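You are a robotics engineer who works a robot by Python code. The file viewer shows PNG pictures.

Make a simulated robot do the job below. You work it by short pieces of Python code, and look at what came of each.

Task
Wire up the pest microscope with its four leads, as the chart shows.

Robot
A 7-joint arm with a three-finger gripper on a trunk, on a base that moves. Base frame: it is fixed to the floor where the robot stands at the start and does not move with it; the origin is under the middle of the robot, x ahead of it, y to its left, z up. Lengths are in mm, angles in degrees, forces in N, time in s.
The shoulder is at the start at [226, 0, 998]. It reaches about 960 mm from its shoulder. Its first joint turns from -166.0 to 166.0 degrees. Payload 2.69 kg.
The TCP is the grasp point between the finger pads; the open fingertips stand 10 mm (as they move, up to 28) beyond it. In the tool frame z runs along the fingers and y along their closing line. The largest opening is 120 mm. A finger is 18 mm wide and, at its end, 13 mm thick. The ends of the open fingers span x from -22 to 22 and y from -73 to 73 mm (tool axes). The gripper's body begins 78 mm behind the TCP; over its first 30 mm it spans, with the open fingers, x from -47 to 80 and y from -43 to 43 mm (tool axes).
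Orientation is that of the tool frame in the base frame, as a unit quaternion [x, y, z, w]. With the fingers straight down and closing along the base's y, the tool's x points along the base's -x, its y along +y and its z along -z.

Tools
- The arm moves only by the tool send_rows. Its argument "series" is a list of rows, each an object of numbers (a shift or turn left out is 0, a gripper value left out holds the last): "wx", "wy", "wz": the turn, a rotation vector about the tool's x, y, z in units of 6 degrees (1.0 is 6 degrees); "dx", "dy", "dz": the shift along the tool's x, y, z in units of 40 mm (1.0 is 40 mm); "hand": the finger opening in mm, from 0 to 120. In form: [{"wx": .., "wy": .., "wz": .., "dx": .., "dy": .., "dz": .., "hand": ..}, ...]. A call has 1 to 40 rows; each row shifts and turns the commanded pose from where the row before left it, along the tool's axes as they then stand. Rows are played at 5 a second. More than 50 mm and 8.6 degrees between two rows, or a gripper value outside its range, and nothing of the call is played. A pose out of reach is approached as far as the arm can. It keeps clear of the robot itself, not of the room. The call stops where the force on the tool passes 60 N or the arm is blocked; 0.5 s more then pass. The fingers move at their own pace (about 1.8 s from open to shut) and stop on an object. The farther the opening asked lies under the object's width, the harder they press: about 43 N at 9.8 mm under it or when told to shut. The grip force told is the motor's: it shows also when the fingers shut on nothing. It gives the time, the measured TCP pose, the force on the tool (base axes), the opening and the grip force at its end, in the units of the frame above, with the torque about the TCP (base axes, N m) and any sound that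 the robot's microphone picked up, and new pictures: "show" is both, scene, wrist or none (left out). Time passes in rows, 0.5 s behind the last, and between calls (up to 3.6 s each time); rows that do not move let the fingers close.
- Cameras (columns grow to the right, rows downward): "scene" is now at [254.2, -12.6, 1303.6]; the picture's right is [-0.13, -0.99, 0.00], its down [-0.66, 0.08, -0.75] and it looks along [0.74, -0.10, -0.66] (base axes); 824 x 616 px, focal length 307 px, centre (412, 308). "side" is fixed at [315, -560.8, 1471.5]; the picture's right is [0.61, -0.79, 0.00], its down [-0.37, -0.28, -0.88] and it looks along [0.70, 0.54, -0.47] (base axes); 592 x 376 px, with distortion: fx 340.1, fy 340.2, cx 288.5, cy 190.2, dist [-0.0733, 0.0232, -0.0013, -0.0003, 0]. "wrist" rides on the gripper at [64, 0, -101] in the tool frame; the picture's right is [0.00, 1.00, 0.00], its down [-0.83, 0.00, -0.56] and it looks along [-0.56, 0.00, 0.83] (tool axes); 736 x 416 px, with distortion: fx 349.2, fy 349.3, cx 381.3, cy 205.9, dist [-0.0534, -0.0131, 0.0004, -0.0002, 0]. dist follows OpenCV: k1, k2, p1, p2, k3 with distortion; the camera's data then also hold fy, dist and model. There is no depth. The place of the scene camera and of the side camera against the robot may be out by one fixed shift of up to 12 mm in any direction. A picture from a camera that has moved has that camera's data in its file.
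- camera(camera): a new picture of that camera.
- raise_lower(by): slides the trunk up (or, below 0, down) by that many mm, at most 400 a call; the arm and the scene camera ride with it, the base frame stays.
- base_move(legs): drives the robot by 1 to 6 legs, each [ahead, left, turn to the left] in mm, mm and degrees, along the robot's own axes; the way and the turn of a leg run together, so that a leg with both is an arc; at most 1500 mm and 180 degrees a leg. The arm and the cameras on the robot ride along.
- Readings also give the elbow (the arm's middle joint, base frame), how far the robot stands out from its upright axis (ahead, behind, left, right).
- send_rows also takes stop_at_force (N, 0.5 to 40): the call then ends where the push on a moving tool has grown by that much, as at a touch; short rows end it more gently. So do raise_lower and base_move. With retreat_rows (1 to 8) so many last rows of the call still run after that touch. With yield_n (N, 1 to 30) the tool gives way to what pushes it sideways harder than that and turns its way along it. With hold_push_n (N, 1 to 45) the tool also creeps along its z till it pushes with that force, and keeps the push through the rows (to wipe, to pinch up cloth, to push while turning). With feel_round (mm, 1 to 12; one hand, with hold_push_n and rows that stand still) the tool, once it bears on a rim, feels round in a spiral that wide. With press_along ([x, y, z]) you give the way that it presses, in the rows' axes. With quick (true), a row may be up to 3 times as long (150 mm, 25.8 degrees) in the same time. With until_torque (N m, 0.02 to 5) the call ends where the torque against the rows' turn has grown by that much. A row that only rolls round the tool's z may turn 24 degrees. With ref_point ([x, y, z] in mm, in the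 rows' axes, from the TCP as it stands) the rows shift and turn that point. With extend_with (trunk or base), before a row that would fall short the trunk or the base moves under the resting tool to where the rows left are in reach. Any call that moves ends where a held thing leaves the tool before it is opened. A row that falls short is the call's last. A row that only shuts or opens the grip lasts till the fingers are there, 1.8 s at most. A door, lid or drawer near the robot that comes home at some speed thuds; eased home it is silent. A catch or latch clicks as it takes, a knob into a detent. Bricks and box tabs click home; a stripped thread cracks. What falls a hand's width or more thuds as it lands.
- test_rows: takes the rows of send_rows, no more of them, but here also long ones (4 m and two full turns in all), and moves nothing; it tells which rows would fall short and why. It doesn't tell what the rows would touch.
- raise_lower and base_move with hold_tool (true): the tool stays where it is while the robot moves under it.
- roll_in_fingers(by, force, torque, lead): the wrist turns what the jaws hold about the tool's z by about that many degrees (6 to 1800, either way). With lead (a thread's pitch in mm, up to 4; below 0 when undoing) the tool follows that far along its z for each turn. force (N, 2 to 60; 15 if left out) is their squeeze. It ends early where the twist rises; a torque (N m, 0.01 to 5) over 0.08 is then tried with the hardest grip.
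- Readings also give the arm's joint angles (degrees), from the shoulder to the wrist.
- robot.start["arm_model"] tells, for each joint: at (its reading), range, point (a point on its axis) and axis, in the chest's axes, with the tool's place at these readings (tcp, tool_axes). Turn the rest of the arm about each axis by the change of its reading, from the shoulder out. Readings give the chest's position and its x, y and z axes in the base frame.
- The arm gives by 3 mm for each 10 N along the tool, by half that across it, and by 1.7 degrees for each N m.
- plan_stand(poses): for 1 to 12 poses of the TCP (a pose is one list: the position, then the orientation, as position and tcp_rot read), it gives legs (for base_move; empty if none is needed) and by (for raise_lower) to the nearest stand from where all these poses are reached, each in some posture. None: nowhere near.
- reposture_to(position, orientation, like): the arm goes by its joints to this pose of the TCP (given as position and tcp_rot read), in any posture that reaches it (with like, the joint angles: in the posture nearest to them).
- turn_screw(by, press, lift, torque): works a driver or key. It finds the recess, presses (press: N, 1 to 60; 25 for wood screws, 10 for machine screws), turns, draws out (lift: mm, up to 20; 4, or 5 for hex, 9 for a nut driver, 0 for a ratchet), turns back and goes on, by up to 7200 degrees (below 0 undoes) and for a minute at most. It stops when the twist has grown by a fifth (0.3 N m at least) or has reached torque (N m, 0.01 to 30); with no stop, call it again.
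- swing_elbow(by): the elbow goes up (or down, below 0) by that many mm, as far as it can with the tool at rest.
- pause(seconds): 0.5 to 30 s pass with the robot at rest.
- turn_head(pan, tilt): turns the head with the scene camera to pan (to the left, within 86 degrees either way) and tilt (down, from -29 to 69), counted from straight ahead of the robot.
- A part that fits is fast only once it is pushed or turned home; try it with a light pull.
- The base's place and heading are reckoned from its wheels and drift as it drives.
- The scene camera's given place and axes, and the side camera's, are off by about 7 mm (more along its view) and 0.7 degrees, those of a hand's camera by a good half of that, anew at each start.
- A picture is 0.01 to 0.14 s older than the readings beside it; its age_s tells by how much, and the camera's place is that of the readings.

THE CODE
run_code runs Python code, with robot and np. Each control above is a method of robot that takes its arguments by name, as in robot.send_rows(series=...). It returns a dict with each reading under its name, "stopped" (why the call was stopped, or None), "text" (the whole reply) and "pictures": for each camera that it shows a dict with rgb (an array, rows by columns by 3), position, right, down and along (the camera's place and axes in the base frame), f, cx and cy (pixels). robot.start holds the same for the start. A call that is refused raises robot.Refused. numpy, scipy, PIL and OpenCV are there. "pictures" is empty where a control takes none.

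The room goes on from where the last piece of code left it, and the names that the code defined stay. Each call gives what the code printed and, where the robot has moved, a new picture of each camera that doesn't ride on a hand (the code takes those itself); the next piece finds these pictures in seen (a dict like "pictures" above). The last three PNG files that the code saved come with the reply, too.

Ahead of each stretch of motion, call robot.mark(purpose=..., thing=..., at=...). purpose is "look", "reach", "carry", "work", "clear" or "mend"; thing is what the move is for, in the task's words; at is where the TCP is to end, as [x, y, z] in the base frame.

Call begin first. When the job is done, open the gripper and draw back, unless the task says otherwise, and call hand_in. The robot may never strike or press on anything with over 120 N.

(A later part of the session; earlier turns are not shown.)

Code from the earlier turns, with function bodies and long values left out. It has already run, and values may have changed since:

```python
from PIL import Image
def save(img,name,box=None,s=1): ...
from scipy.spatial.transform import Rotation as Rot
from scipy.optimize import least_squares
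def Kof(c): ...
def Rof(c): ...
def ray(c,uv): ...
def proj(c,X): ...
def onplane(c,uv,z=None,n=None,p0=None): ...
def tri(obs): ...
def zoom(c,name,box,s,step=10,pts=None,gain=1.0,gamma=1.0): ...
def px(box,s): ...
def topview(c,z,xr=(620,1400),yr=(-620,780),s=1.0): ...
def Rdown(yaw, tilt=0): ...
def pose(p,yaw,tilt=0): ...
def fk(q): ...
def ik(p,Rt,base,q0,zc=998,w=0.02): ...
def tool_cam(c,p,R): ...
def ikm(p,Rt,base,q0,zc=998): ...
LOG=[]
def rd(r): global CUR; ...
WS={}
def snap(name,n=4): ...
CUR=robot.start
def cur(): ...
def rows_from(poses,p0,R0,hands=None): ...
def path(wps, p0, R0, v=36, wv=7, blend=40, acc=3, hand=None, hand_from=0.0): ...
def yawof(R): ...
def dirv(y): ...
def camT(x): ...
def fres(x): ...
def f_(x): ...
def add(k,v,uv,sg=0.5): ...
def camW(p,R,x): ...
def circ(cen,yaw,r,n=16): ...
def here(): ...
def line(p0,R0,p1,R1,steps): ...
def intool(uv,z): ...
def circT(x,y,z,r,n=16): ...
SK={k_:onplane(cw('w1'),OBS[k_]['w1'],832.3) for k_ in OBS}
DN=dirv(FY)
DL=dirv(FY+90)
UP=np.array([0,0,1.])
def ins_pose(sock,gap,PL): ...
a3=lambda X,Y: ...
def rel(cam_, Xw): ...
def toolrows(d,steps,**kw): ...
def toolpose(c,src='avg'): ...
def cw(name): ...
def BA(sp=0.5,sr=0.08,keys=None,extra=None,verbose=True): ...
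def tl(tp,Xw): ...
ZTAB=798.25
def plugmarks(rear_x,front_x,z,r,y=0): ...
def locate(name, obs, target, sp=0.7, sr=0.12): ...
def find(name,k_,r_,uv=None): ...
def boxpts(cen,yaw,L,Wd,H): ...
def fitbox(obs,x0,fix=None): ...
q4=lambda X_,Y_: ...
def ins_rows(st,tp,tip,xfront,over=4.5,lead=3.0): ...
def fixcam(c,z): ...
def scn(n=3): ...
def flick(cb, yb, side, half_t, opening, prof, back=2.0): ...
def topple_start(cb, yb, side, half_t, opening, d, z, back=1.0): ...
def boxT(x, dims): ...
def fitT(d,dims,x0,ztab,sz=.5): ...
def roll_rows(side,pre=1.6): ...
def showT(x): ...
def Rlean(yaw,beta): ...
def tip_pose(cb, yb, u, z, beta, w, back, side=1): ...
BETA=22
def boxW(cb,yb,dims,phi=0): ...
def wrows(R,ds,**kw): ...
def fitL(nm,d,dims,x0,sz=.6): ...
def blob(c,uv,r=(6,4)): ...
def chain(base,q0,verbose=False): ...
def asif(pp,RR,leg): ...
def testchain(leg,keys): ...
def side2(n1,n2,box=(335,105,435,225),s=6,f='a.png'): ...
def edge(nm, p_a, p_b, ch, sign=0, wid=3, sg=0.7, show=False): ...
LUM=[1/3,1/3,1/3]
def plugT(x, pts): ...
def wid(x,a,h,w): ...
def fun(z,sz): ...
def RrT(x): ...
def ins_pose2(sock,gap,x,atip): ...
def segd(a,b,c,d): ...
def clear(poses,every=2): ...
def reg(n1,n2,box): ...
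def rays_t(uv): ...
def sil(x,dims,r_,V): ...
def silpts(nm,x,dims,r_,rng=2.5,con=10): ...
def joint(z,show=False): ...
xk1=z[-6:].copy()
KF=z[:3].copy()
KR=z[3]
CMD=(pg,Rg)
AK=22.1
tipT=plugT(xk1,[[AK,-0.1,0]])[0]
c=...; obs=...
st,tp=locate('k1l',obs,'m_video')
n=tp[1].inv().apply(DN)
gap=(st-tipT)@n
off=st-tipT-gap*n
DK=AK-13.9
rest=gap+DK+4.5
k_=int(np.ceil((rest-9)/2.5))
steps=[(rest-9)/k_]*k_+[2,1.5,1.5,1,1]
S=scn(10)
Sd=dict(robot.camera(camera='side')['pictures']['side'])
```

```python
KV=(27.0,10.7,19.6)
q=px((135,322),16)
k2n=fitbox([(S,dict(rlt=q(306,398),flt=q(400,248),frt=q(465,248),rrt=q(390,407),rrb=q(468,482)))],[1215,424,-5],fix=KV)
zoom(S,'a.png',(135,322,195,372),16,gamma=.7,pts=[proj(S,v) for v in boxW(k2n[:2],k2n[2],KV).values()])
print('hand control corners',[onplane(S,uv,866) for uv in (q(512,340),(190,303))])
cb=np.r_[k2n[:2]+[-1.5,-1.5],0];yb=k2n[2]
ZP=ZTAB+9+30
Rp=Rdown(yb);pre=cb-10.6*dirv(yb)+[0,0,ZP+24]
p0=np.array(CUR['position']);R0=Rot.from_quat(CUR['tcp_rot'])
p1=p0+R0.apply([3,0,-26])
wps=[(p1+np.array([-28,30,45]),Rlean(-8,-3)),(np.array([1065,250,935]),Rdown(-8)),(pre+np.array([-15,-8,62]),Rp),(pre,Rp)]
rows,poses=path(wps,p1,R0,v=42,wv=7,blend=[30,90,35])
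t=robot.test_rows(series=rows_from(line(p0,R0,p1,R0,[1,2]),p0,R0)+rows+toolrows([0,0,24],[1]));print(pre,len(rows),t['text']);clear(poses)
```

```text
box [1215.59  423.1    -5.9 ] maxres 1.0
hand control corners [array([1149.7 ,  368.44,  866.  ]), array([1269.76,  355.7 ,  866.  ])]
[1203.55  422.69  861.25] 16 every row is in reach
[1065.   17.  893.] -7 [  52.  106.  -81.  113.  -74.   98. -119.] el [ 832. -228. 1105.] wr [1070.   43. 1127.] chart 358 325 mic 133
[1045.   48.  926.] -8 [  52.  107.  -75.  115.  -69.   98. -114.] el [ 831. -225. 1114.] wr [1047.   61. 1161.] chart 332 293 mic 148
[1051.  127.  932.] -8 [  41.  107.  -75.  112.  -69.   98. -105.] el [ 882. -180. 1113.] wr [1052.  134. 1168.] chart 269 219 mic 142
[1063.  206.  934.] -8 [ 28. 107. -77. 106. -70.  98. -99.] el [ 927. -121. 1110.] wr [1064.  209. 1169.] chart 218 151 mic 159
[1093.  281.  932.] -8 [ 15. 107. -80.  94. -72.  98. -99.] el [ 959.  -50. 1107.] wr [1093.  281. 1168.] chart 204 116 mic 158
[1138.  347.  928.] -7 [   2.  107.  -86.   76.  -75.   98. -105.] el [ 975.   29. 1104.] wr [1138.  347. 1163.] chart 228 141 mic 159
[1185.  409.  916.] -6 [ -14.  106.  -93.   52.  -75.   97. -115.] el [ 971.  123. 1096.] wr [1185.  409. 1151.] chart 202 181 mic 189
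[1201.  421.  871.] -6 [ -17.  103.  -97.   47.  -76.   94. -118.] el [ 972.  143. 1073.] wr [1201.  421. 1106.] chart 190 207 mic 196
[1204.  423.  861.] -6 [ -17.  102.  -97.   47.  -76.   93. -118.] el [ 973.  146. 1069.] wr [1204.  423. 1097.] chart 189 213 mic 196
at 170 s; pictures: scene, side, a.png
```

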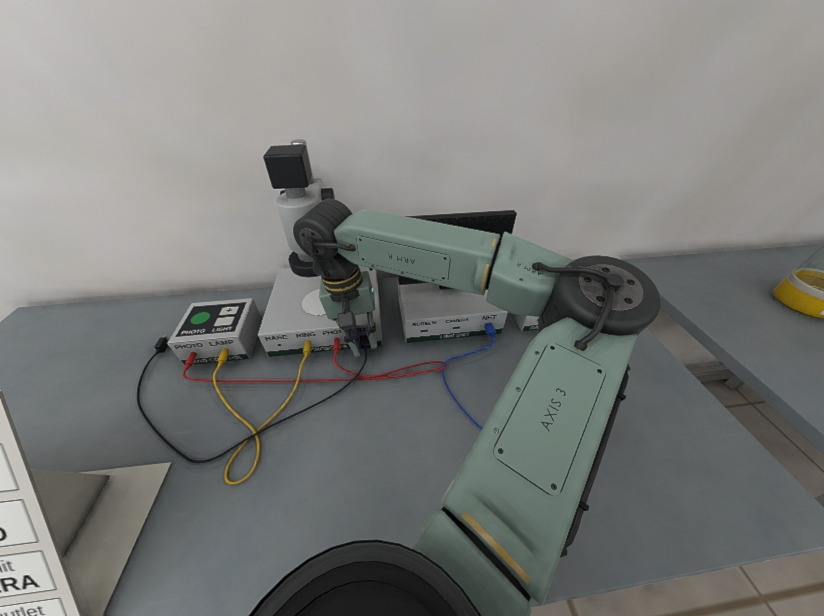

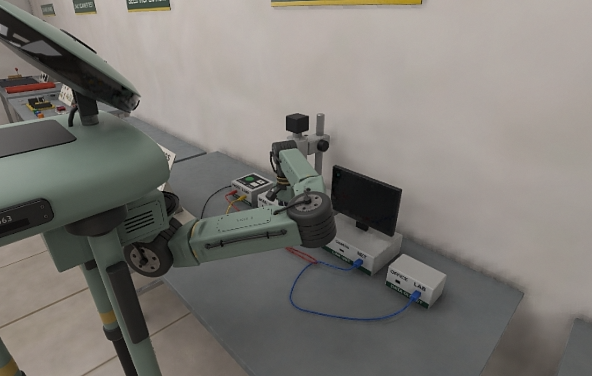

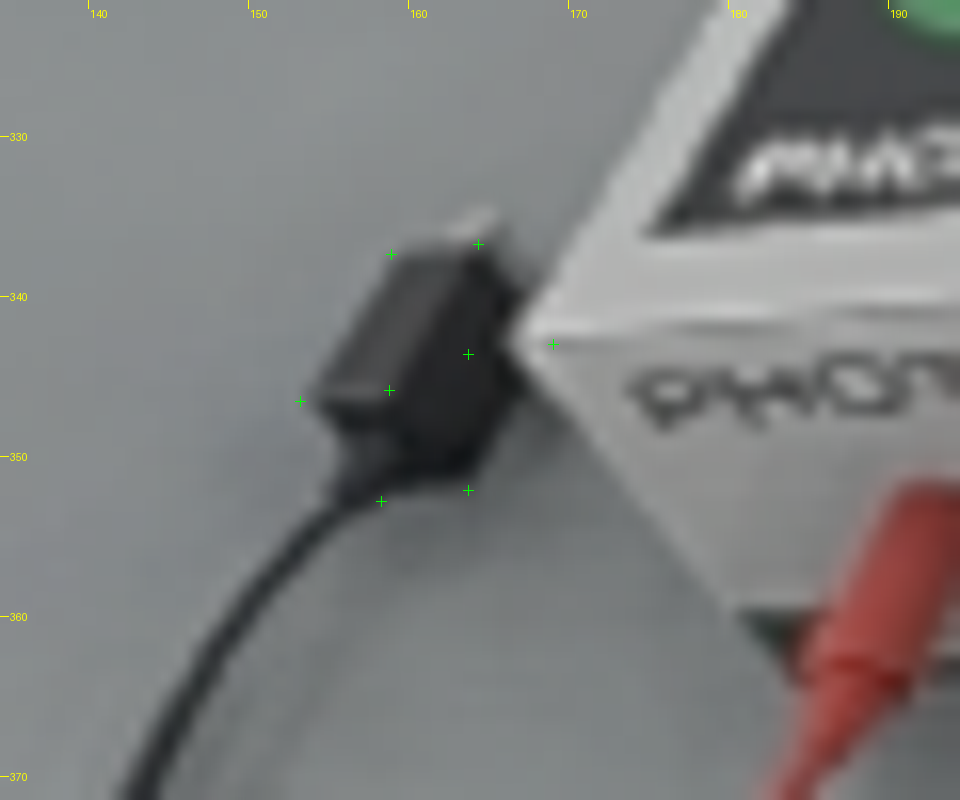

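```python
robot.mark(purpose='clear',thing='black lead plug in Microscope VIDEO',at=list(map(float,p1)))
r=rd(robot.send_rows(series=[dict(hand=28)]+rows_from(line(p0,R0,p1,R0,[1,2]),p0,R0)))
if r['stopped'] is None:
    robot.mark(purpose='reach',thing='second plug of the black lead',at=list(map(float,pre)))
    r=rd(robot.send_rows(series=rows));CMD=(pre,Rp)
    snap('k2a',8);c=cw('k2a');B=boxW(cb[:2],yb,KV)
    zoom(c,'a.png',(340,85,430,215),8,pts=[proj(c,v) for v in B.values()],gamma=0.55)
    save(c['rgb'],'b.png',s=1.5)
```

```text
{'stopped': None, 'clock': 171.7, 'position': [1067.8, 12.4, 884.9], 'tcp_rot': [0.064, 0.996, -0.061, -0.008], 'force': [-0.2, 0.4, -0.8], 'moment': [0.01, 0.0, -0.01], 'grip_width': 27.9, 'gripper_force': 0.2, 'joint angles': [51.8, 104.2, -81.1, 111.8, -76.5, 99.1, -119.5], 'elbow': [834.2, -229.6, 1089.9], 'robot x, y, heading': [405.3, 84.1, -7.9], 'trunk travel left (down, up)': [-577.0, 37.0]}
{'stopped': None, 'clock': 175.2, 'position': [1201.3, 421.1, 859.9], 'tcp_rot': [0.052, 0.999, -0.003, -0.002], 'force': [-0.1, -0.2, -0.5], 'moment': [-0.01, -0.04, -0.03], 'grip_width': 27.9, 'gripper_force': 0.2, 'joint angles': [-17.0, 100.5, -94.4, 47.1, -79.2, 94.2, -118.0], 'elbow': [969.9, 145.8, 1067.8], 'robot x, y, heading': [405.3, 84.2, -7.9], 'trunk travel left (down, up)': [-577.0, 37.0]}
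k2a cam in tool [  63.59    1.01 -102.17] [-0.5573, 0.0028, 0.8304] [0.0051, 1.0, 0.0001]
at 175 s; pictures: scene, side, a.png, b.png
```

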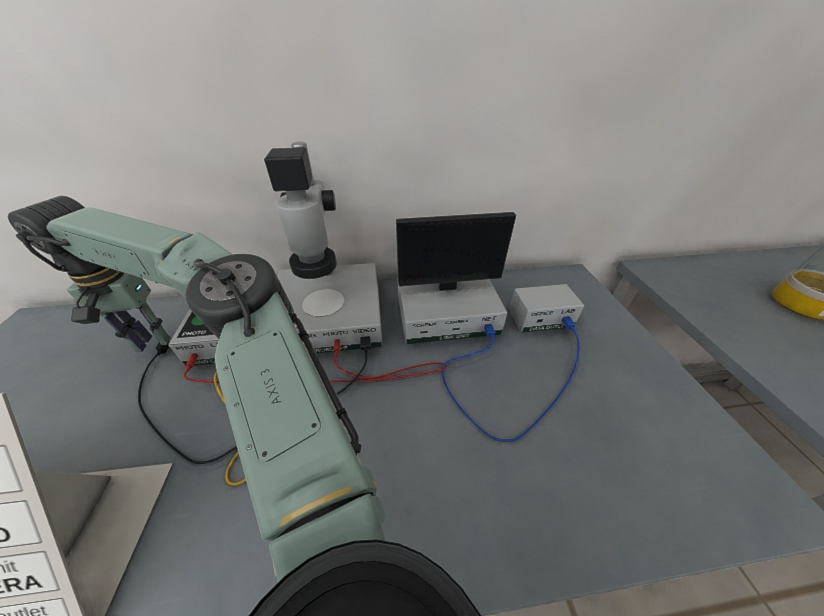

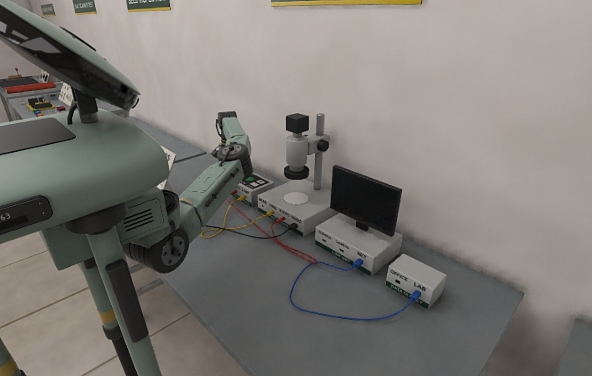

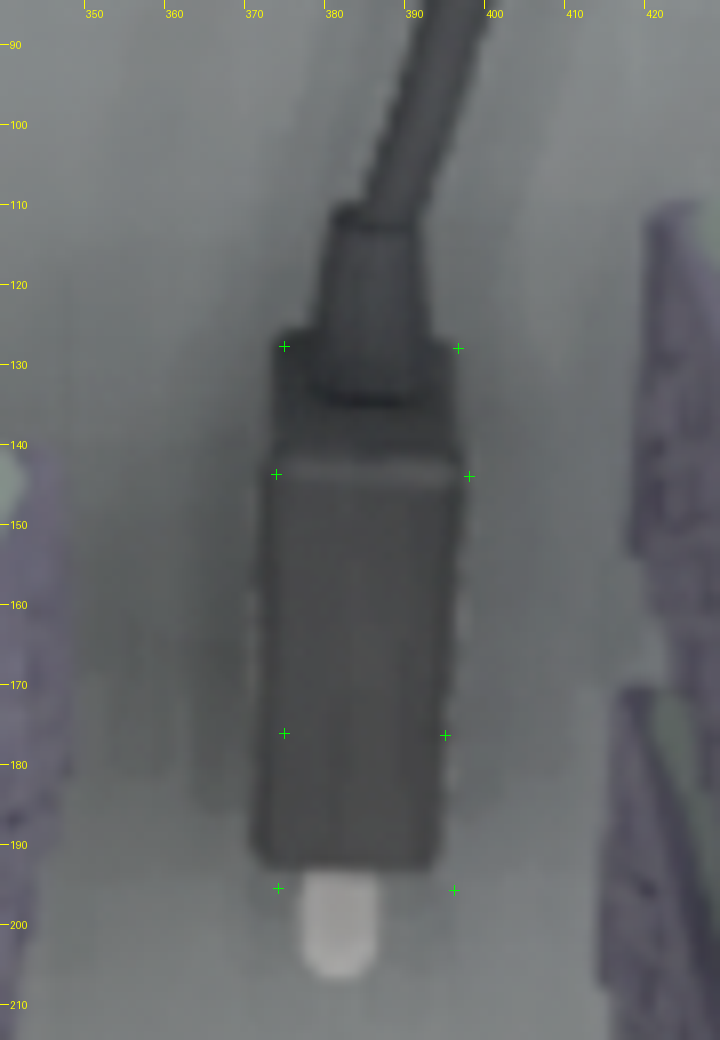

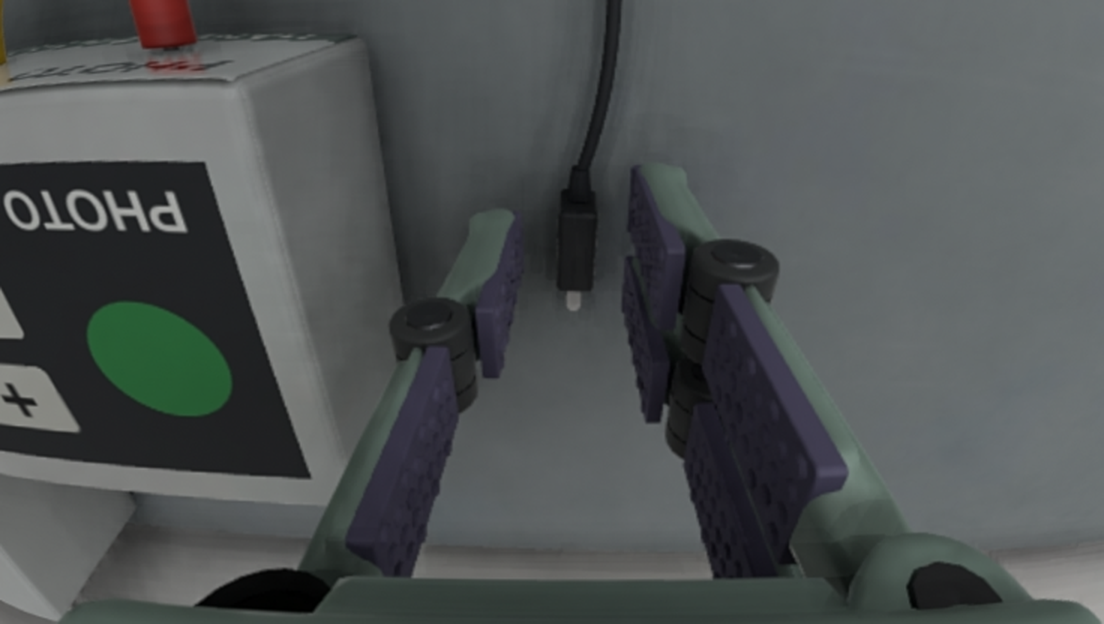

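```python
zoom(c,'a.png',(0,0,170,70),8,gamma=.7)
zoom(WS['k1a'],'b.png',(340,310,440,390),10,gamma=.7)
pm,Rm=toolpose(WS['k2a']);cc=Rm.inv().apply(cb+[0,0,ZTAB+10.1]-pm)
def fitsil(nm,x0,sd=(2,2,1,2,3,1.5),table=True,extra=None):
    x=np.array(x0,float);p_,R_=toolpose(WS[nm]);h=KF/2
    for it in range(3):
        pts=silpts(nm,x,KF,KR,rng=3.5 if it==0 else 2)
        if extra is not None: pts=np.r_[pts,extra]
        V=rays_t(pts)[1]
        def f(z):
            res=[sil(z,KF,KR,V)/.25,(z-x0)/np.array(sd)]
            if table:
                W=p_+R_.apply(plugT(z,[[sa*h[0],sl*h[1],su*h[2]] for sa in(1,-1) for sl in(1,-1) for su in(1,-1)]));lo=[W[:4,2].min()-ZTAB-.18,W[4:,2].min()-ZTAB-.18]
                res.append([np.mean(lo)/.7,(lo[0]-lo[1])/.3])
            return np.concatenate(res)
        x=least_squares(f,x,loss='soft_l1').x
    print(nm,len(pts),x,np.std(sil(x,KF,KR,V)).round(2));return x,pts
xk2,pts=fitsil('k2a',np.r_[cc+[.8,-.8,0],-1.5,-90,0])
cw2=pm+Rm.apply(xk2[:3]);print(cw2,yawof(Rm)+xk2[3],pm-CMD[0])
zoom(c,'c.png',(355,105,415,215),7,pts=pts,gamma=0.55)
print([k_ for k_ in WS])
```

```text
k2a 65 [-10.89   0.87  52.29  -1.9  -90.79  -0.1 ] 0.15
[1213.02  420.86  808.21] -7.851712126895379 [-1.26 -1.23 -0.71]
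['w0', 'w1', 'r1_pre', 'r1_down', 'r1_grip', 'r1_ins0', 'r1_ins1', 'r1_ins2', 'r1_ins3', 'r1_pull', 'r2_pre', 'r2_down', 'r2_grip', 'r2_ins0', 'r2_ins1', 'r2_pull', 'y1_pre', 'y1_down', 'y1_grip', 'y1_ins0', 'y1_ins1', 'y1_pull', 'y2_pre', 'y2_down', 'y2_grip', 'y2_ins0', 'y2_ins1', 'y2_pull', 'b2_pre', 'b2_low', 'b2_fl', 'b2_t0', 'b2_t1', 'b2_t2', 'b2_t3', 'b2_t4', 'b2_t5', 'b2_t6', 'b2_t7', 'b2_t8', 'b2_t9', 'b2_t10', 'b2_u0', 'b2_u1', 'b2_u2', 'b2_u3', 'b2_u4', 'b2_u5', 'b2_grip', 'b2_ins0', 'b2_ins1', 'b2pull', 'b1far', 'b1a', 'b1b', 'b1c', 'b1d', 'b1e', 'b1f', 'b1g', 'b1h', 'b1i', 'b1j', 'b1k', 'k1a', 'k1b', 'k1c', 'k1d', 'k1e', 'k1f', 'k1g', 'k1h', 'k1i', 'k1j', 'k1k', 'k1l', 'k1m', 'k1n', 'k2a']
at 175 s; pictures: a.png, b.png, c.png
```

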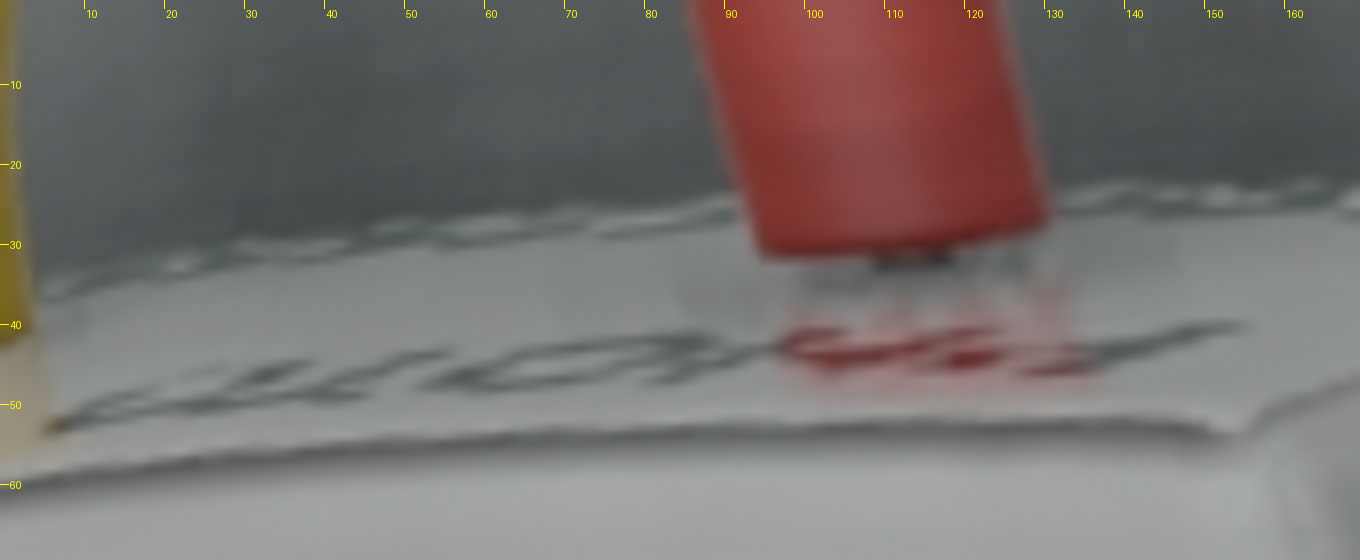

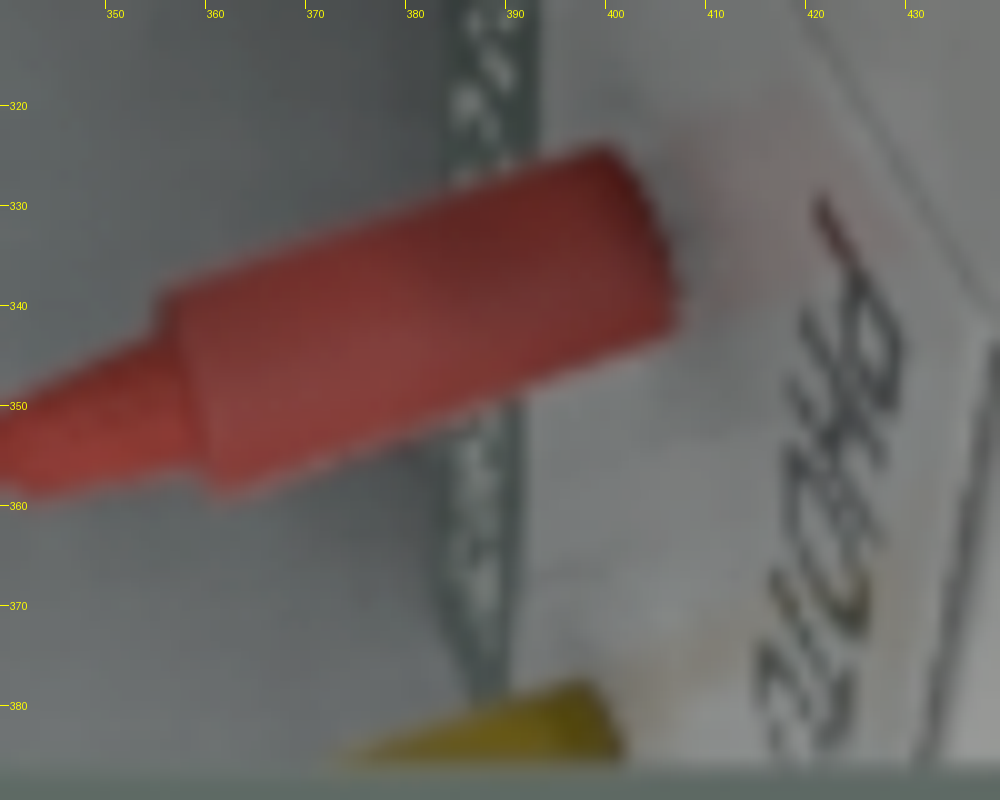

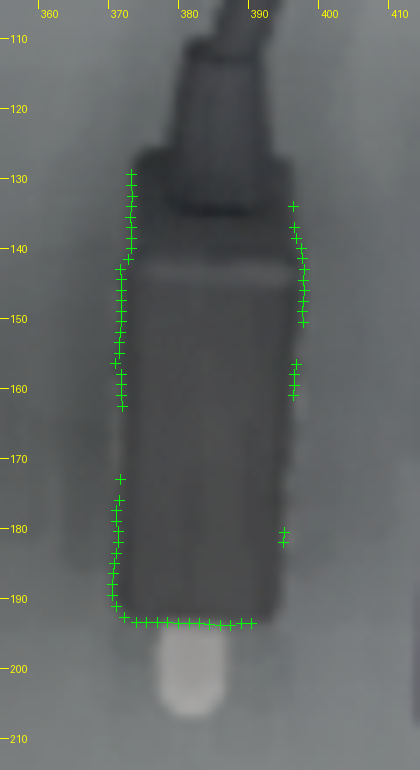

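```python
def fd(uv,z,k_): X=onplane(c,uv,z);return round(float((X-SK[k_])@DN),2),round(float((X-SK[k_])@DL),2)
print('red rim right/mid/left',fd((94.5,32),834,'hc_photo'),fd((112,30.8),840,'hc_photo'),fd((130.5,27.8),834,'hc_photo'))
print('socket spot',fd((113.5,33),836,'hc_photo'))
print('yellow rim left',fd((3.5,42),834,'hc_lamp'))
print('top edge',[fd(uv,865,'hc_photo') for uv in ((5,58),(60,53.8),(110,52.3),(145,51.8))])
print('green band top',[fd(uv,812,'hc_photo') for uv in ((10,36),(60,29.7),(145,26.2))])
for nm in ('r1_ins3','r1_pull','r2_ins1','r2_pull','y1_ins1','y1_pull','y2_ins1','y2_pull'): print(nm,WS[nm]['tcp'])
ims=[zoom(WS[nm],None,(345,130,420,270),4,gamma=.7,step=20) for nm in ('r1_pull','r2_pull','y1_pull','y2_pull')]
im=Image.new('RGB',(1200,560))
for i,a in enumerate(ims): im.paste(a,(300*i,0))
im.save('a.png')
```

```text
red rim right/mid/left (-0.62, -8.74) (-1.6, 2.63) (-1.69, 5.55)
socket spot (-0.35, 0.05)
yellow rim left (-0.18, 7.77)
top edge [(0.48, -18.37), (0.72, 2.72), (0.73, 18.61), (0.66, 28.91)]
green band top [(0.57, -71.8), (0.54, -42.46), (0.45, -2.86)]
r1_ins3 [1079.7   59.3  860. ]
r1_pull [1079.3   59.4  859.6]
r2_ins1 [1118.1  334.4  859.1]
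r2_pull [1118.   334.5  858.8]
y1_ins1 [1088.   117.1  859.8]
y1_pull [1087.7  117.2  859.4]
y2_ins1 [1110.3  276.5  857.5]
y2_pull [1110.1  276.5  857.2]
at 175 s; pictures: a.png
```

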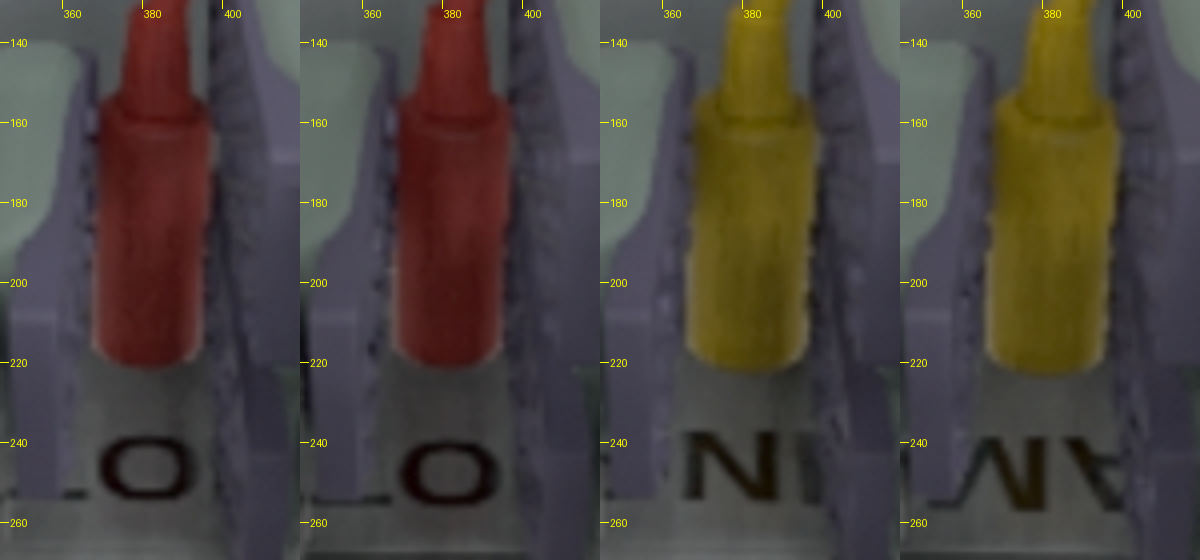

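```python
yb=-7.85;Rp2=Rdown(yb);g=cw2*[1,1,0]-10.8*dirv(yb)+[0,0,ZP]
p0=pm+0.4*(CMD[0]-pm)
rows=rows_from(line(p0,Rp,g,Rp2,[1.3,1.2,.6]),p0,Rp)
robot.mark(purpose='reach',thing='second plug of the black lead',at=list(map(float,g)))
r=rd(robot.send_rows(series=rows+[dict(hand=3)]))
snap('k2b',4);zoom(WS['k2b'],'a.png',(340,110,430,240),6,gamma=0.55)
if r['stopped'] is None and 9<r['grip_width']<13:
    p0=np.array(CUR['position']);pL=p0+np.array([-14,-10,62])
    robot.mark(purpose='carry',thing='second plug of the black lead to the free table in front of the Link unit',at=[931,-225,float(ZP)])
    r=rd(robot.send_rows(series=rows_from([(p0+[0,0,10],Rp2),(p0+[-3,-2,32],Rp2),(p0+[-9,-6,52],Rp2),(pL,Rp2)],p0,Rp2)))
    snap('k2c',8);save(WS['k2c']['rgb'],'b.png',s=1.5);zoom(WS['k2c'],'c.png',(40,0,240,110),7,gamma=.7)
```

```text
{'stopped': None, 'clock': 177.5, 'position': [1201.0, 421.3, 836.3], 'tcp_rot': [0.07, 0.998, -0.003, -0.001], 'force': [0.7, 0.1, 0.5], 'moment': [-0.01, 0.04, 0.02], 'grip_width': 11.8, 'gripper_force': 35.8, 'joint angles': [-16.3, 98.9, -95.2, 48.7, -79.9, 92.3, -115.3], 'elbow': [976.3, 140.7, 1055.1], 'robot x, y, heading': [405.3, 84.2, -7.9], 'trunk travel left (down, up)': [-577.0, 37.0]}
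k2b cam in tool [  65.06    0.53 -101.8 ] [-0.5552, 0.0046, 0.8317] [0.0064, 1.0, -0.0012]
{'stopped': None, 'clock': 178.7, 'position': [1187.7, 412.9, 898.8], 'tcp_rot': [0.07, 0.998, -0.002, -0.001], 'force': [-0.5, 0.0, 0.8], 'moment': [0.01, 0.0, 0.02], 'grip_width': 11.8, 'gripper_force': 36.7, 'joint angles': [-14.1, 103.8, -92.5, 52.1, -77.5, 96.7, -113.4], 'elbow': [973.4, 125.7, 1084.9], 'robot x, y, heading': [405.3, 84.2, -7.9], 'trunk travel left (down, up)': [-577.0, 37.0]}
k2c cam in tool [ 64.91  -0.35 -99.69] [-0.5568, 0.003, 0.8306] [0.0035, 1.0, -0.0011]
at 179 s; pictures: scene, side, a.png, b.png, c.png
```

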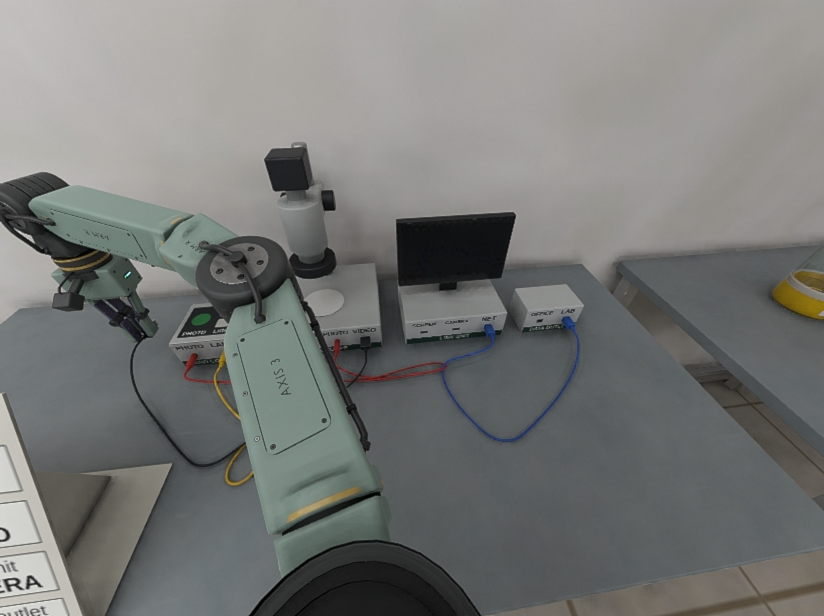

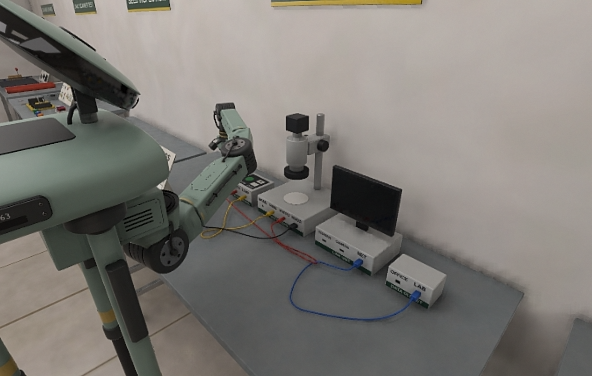

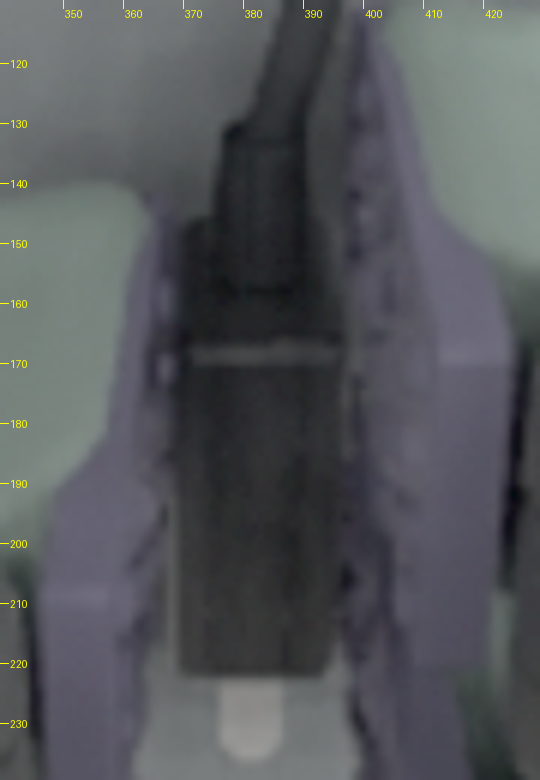

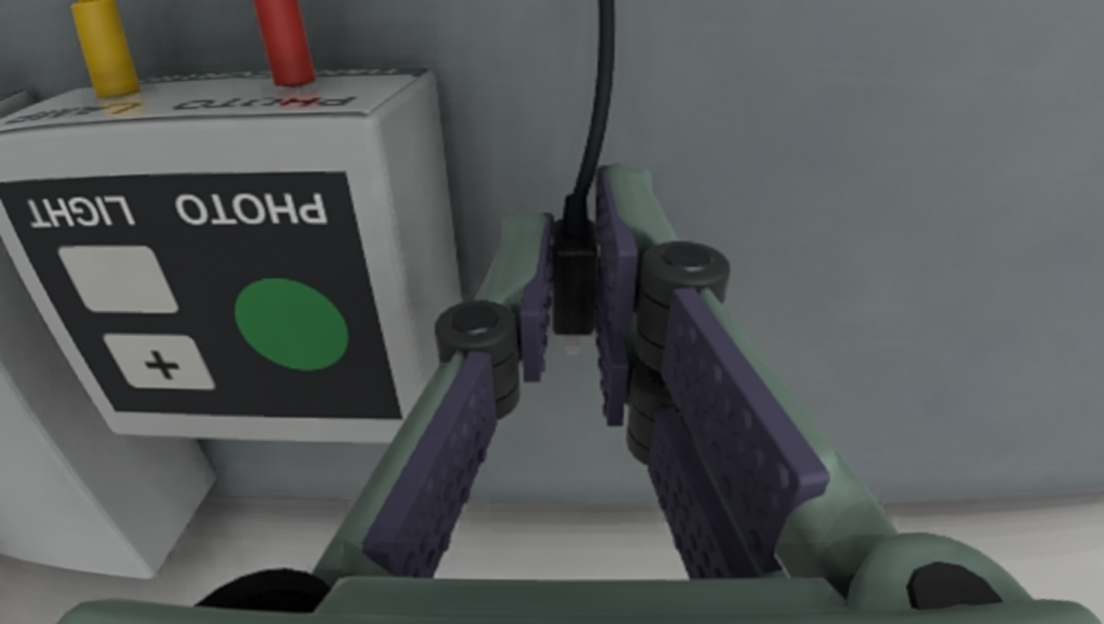

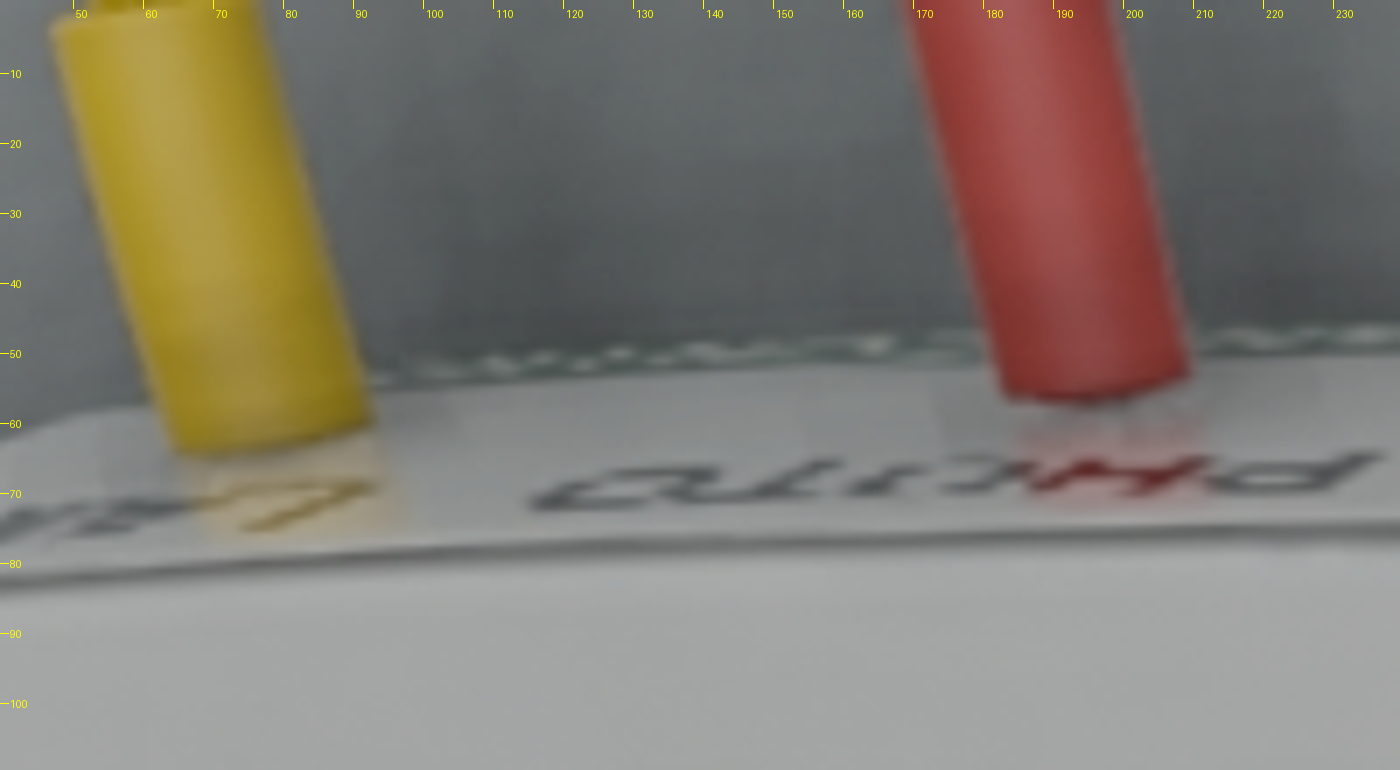

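```python
c=cw('k2c');q=px((40,0),7)
print('red   ',fd(q(1005,400),834,'hc_photo'),fd(q(1095,400),840,'hc_photo'),fd(q(1190,378),834,'hc_photo'))
print('yellow',fd(q(180,455),834,'hc_lamp'),fd(q(270,452),840,'hc_lamp'),fd(q(372,427),834,'hc_lamp'))
print('top edge',[fd(q(*uv),865,'hc_photo') for uv in ((100,578),(400,556),(700,544),(1100,535),(1350,531))])
print('band',[fd(q(*uv),812,'hc_photo') for uv in ((420,392),(700,372),(950,364),(1300,354))])
for nm_,(a,b) in dict(redR=((905,10),(1000,380)),redL=((1110,10),(1190,360)),yelR=((58,60),(172,440)),yelL=((272,50),(370,410))).items():
    A_=onplane(c,q(*a),834);B_=onplane(c,q(*b),834);print(nm_,np.degrees(np.arctan2(*(B_-A_)[1::-1])))
print(c['position'])
```

```text
red    (-1.04, -7.14) (-1.98, 2.0) (-2.15, 5.62)
yellow (-0.02, -8.37) (-0.87, 4.1) (-0.95, 7.36)
top edge [(0.75, -48.43), (0.55, -28.28), (0.55, -9.86), (0.57, 13.24), (0.53, 27.16)]
band [(0.55, -65.74), (0.16, -42.37), (0.23, -22.69), (0.08, 3.87)]
redR -7.064562757025405
redL -6.905111966891421
yelR -9.0450145132054
yelL -10.724444064182544
[1124.21  420.84  999.58]
at 179 s; pictures: none, as the robot has not moved
```

```python
print(type(LOG),len(LOG))
ims=[zoom(WS[nm],None,(335,140,430,290),4,gamma=.7,step=20) for nm in ('r2_ins1','r2_pull','y2_ins1','y2_pull')]
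im=Image.new('RGB',(1520,600))
for i,a in enumerate(ims): im.paste(a,(380*i,0))
im.save('a.png')
im=Image.new('RGB',(1472,832))
for i,nm in enumerate(('y2_ins0','y2_pull','r2_pull','y1_pull')): im.paste(Image.fromarray(WS[nm]['rgb']),(736*(i%2),416*(i//2)))
im.save('b.png')
for nm in ('r1_pull','y1_pull','r2_ins1','r2_pull','y2_ins1','y2_pull'):
    f_=edge(nm,(382,216),(382,227),[1,-.5,-.5] if nm[0]=='r' else [.5,.5,-1],-1,2);t_=edge(nm,(382,262),(382,278),LUM,1,8)
    cc_=cw(nm);X=onplane(cc_,t_,865.5);Y=onplane(cc_,f_,834+(6.2 if nm[0]=='r' else 6.8))
    print(nm,f_,t_,'gap',round((X-Y)@DN,2),'grip',WS[nm]['grip'])
```

```text
<class 'list'> 0
r1_pull [382.  221.5] [382.  268.4] gap 2.97 grip 11.7
y1_pull [382.  222.5] [382.  268.4] gap 3.0 grip 12.8
r2_ins1 [382.  221.3] [382.  270.3] gap 4.32 grip 11.8
r2_pull [382.  221.4] [382.  270.5] gap 4.11 grip 11.8
y2_ins1 [382.  223.2] [382.  270.2] gap 3.39 grip 13.0
y2_pull [382.  223.2] [382.  271.1] gap 3.6 grip 13.0
at 179 s; pictures: a.png, b.png
```

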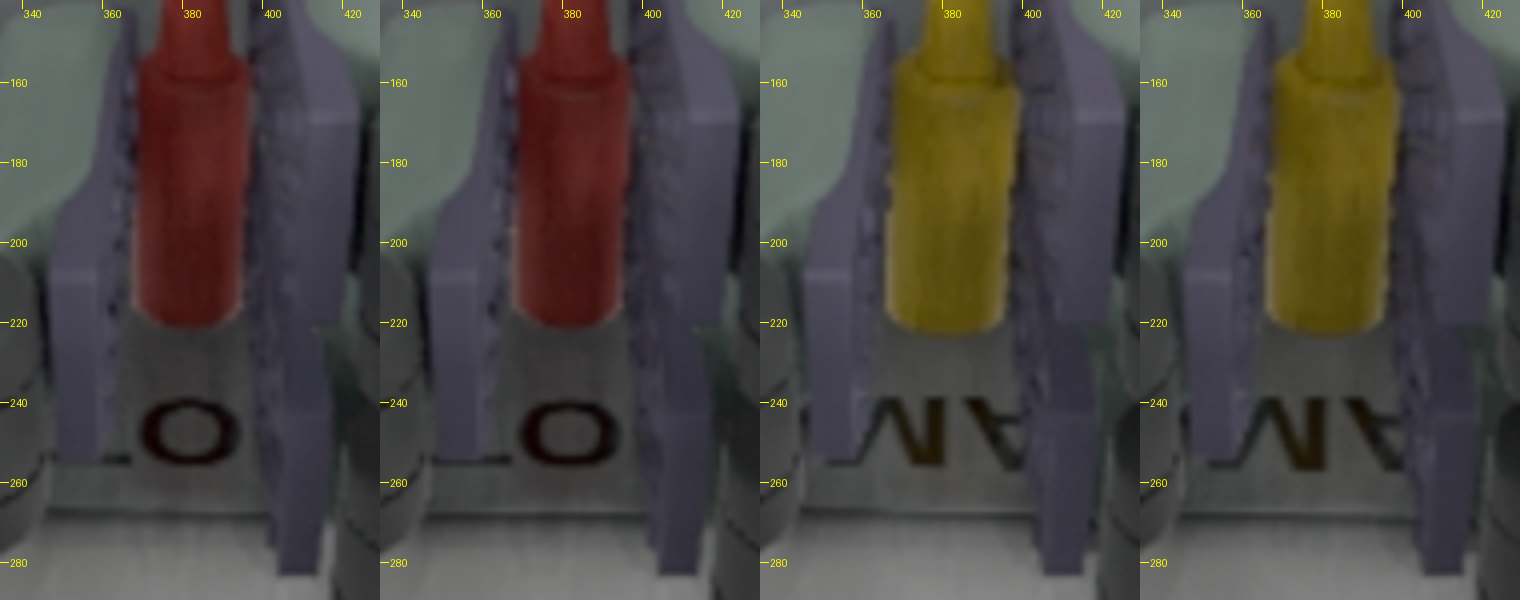

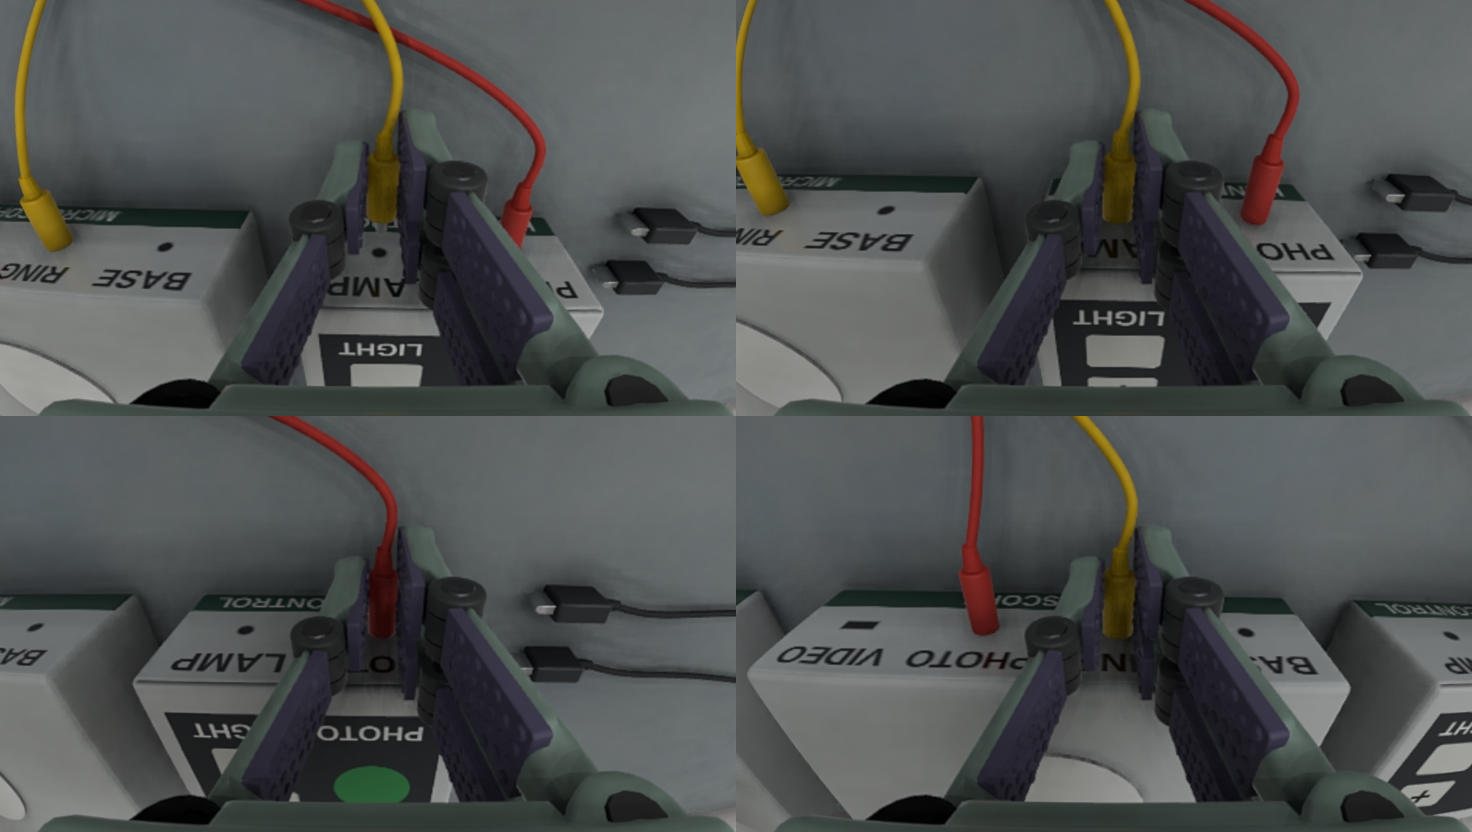

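```python
yb=-70.0;fw=dirv(yb);lat=dirv(yb+90);Rs=Rdown(yb)
zg=toolpose(WS['k2b'])[0][2];print(zg)
gS=np.array([935,-235,0.])-10.8*fw+[0,0,zg+0.1]
p0=pL.copy();R0=Rp2
wps=[(np.array([1090,335,925]),Rdown(-45)),(np.array([995,120,915]),Rdown(-72)),(gS+np.array([2,12,42]),Rs),(gS,Rs)]
rows,poses=path(wps,p0,R0,v=38,wv=7,blend=[60,90,26])
t=robot.test_rows(series=rows);print(gS,len(rows),t['text']);clear(poses)
a_,b_=tip_pose(np.array([935,-235,0.]),yb,u=0.5,z=20,beta=BETA,w=22.9,back=10.8)
print(ikm(a_,b_,CUR['robot x, y, heading'],np.array([109.6,91.4,-77.9,136.6,-79.3,75.5,-92.9])))
```

```text
836.672178798064
[ 931.31 -224.85  836.77] 25 every row is in reach
[1183.  408.  900.] -10 [ -12.  105.  -93.   55.  -76.   96. -110.] el [ 975.  116. 1089.] wr [1183.  408. 1135.] chart 203 183 mic 184
[1161.  391.  906.] -18 [ -7. 105. -90.  65. -76.  96. -97.] el [ 978.   82. 1093.] wr [1161.  391. 1141.] chart 211 164 mic 173
[1125.  362.  915.] -31 [  1. 106. -86.  78. -75.  97. -78.] el [ 977.   37. 1098.] wr [1126.  362. 1151.] chart 212 137 mic 167
[1090.  323.  922.] -45 [  9. 106. -82.  90. -74.  97. -59.] el [ 970.  -13. 1102.] wr [1090.  324. 1157.] chart 191 118 mic 169
[1056.  259.  921.] -55 [ 21. 106. -79. 104. -72.  97. -48.] el [ 949.  -82. 1103.] wr [1056.  259. 1157.] chart 182 105 mic 175
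[1027.  192.  918.] -63 [ 33. 105. -75. 115. -70.  96. -40.] el [ 913. -147. 1101.] wr [1027.  192. 1154.] chart 205 118 mic 184
[1002.  124.  914.] -71 [ 46. 105. -73. 123. -68.  96. -37.] el [ 861. -206. 1100.] wr [1002.  124. 1149.] chart 252 161 mic 190
[983.  53. 908.] -72 [ 59. 104. -72. 128. -68.  95. -45.] el [ 796. -253. 1097.] wr [ 983.   53. 1143.] chart 312 221 mic 212
[969. -18. 900.] -71 [ 72. 104. -72. 129. -68.  95. -56.] el [ 726. -283. 1093.] wr [ 969.  -18. 1135.] chart 379 289 mic 250
[956. -90. 892.] -71 [ 83. 103. -74. 128. -70.  94. -69.] el [ 661. -296. 1089.] wr [ 956.  -90. 1128.] chart 382 358 mic 301
[ 943. -161.  884.] -70 [ 91. 103. -76. 124. -72.  94. -82.] el [ 610. -298. 1085.] wr [ 943. -161. 1120.] chart 382 429 mic 359
[ 933. -217.  863.] -70 [ 96. 101. -80. 121. -75.  92. -92.] el [ 581. -297. 1074.] wr [ 933. -217. 1098.] chart 382 485 mic 408
[ 931. -225.  837.] -70 [ 96. 100. -84. 121. -79.  91. -93.] el [ 577. -299. 1061.] wr [ 931. -225. 1072.] chart 382 494 mic 415
[ 931. -225.  837.] -70 [ 96. 100. -84. 121. -79.  91. -93.] el [ 577. -299. 1061.] wr [ 931. -225. 1072.] chart 382 494 mic 415
(array([ 113.3 ,   88.18,  -78.51,  128.26,  -79.47,   78.66, -102.67]), np.float64(0.0021701189177763956), array([ 473.23, -272.89,  993.64]), np.float64(18.743338562313625))
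at 179 s; pictures: scene, side
```

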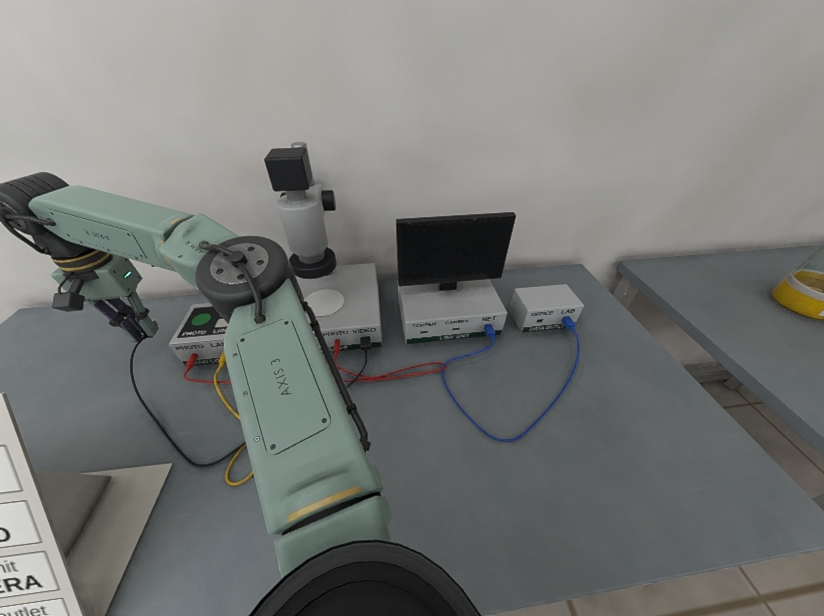

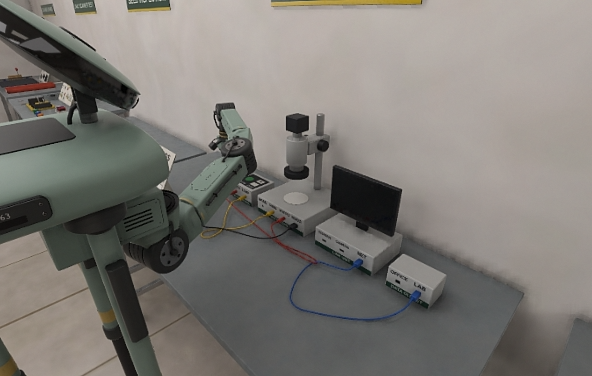

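```python
gA=gS+10*UP
wps=[(np.array([1108,372,938]),Rdown(-40)),(np.array([997,120,918]),Rdown(-72)),(gS+np.array([2,12,46]),Rs),(gA,Rs)]
rows,poses=path(wps,p0,R0,v=38,wv=7,blend=[50,90,26])
print(len(rows),robot.test_rows(series=rows)['text'])
robot.mark(purpose='carry',thing='second plug of the black lead to the free table in front of the Link unit',at=list(map(float,gS)))
r=rd(robot.send_rows(series=rows));CMD=(gA,Rs)
snap('k2d',6);save(WS['k2d']['rgb'],'b.png',s=1.5);side2('k2d','k2b',box=(340,110,430,240),s=6)
```

```text
25 every row is in reach
{'stopped': None, 'clock': 184.1, 'position': [931.4, -223.1, 848.1], 'tcp_rot': [0.575, 0.818, -0.001, -0.003], 'force': [0.9, 0.1, -0.3], 'moment': [0.0, 0.0, 0.0], 'grip_width': 11.8, 'gripper_force': 36.3, 'joint angles': [94.9, 94.5, -79.3, 120.2, -80.5, 97.1, -91.6], 'elbow': [583.0, -304.4, 1033.0], 'robot x, y, heading': [405.3, 84.2, -7.9], 'trunk travel left (down, up)': [-577.0, 37.0]}
k2d cam in tool [ 65.06  -1.57 -99.95] [-0.5572, 0.0059, 0.8304] [0.0066, 0.9999, -0.0026]
at 184 s; pictures: scene, side, b.png, a.png
```

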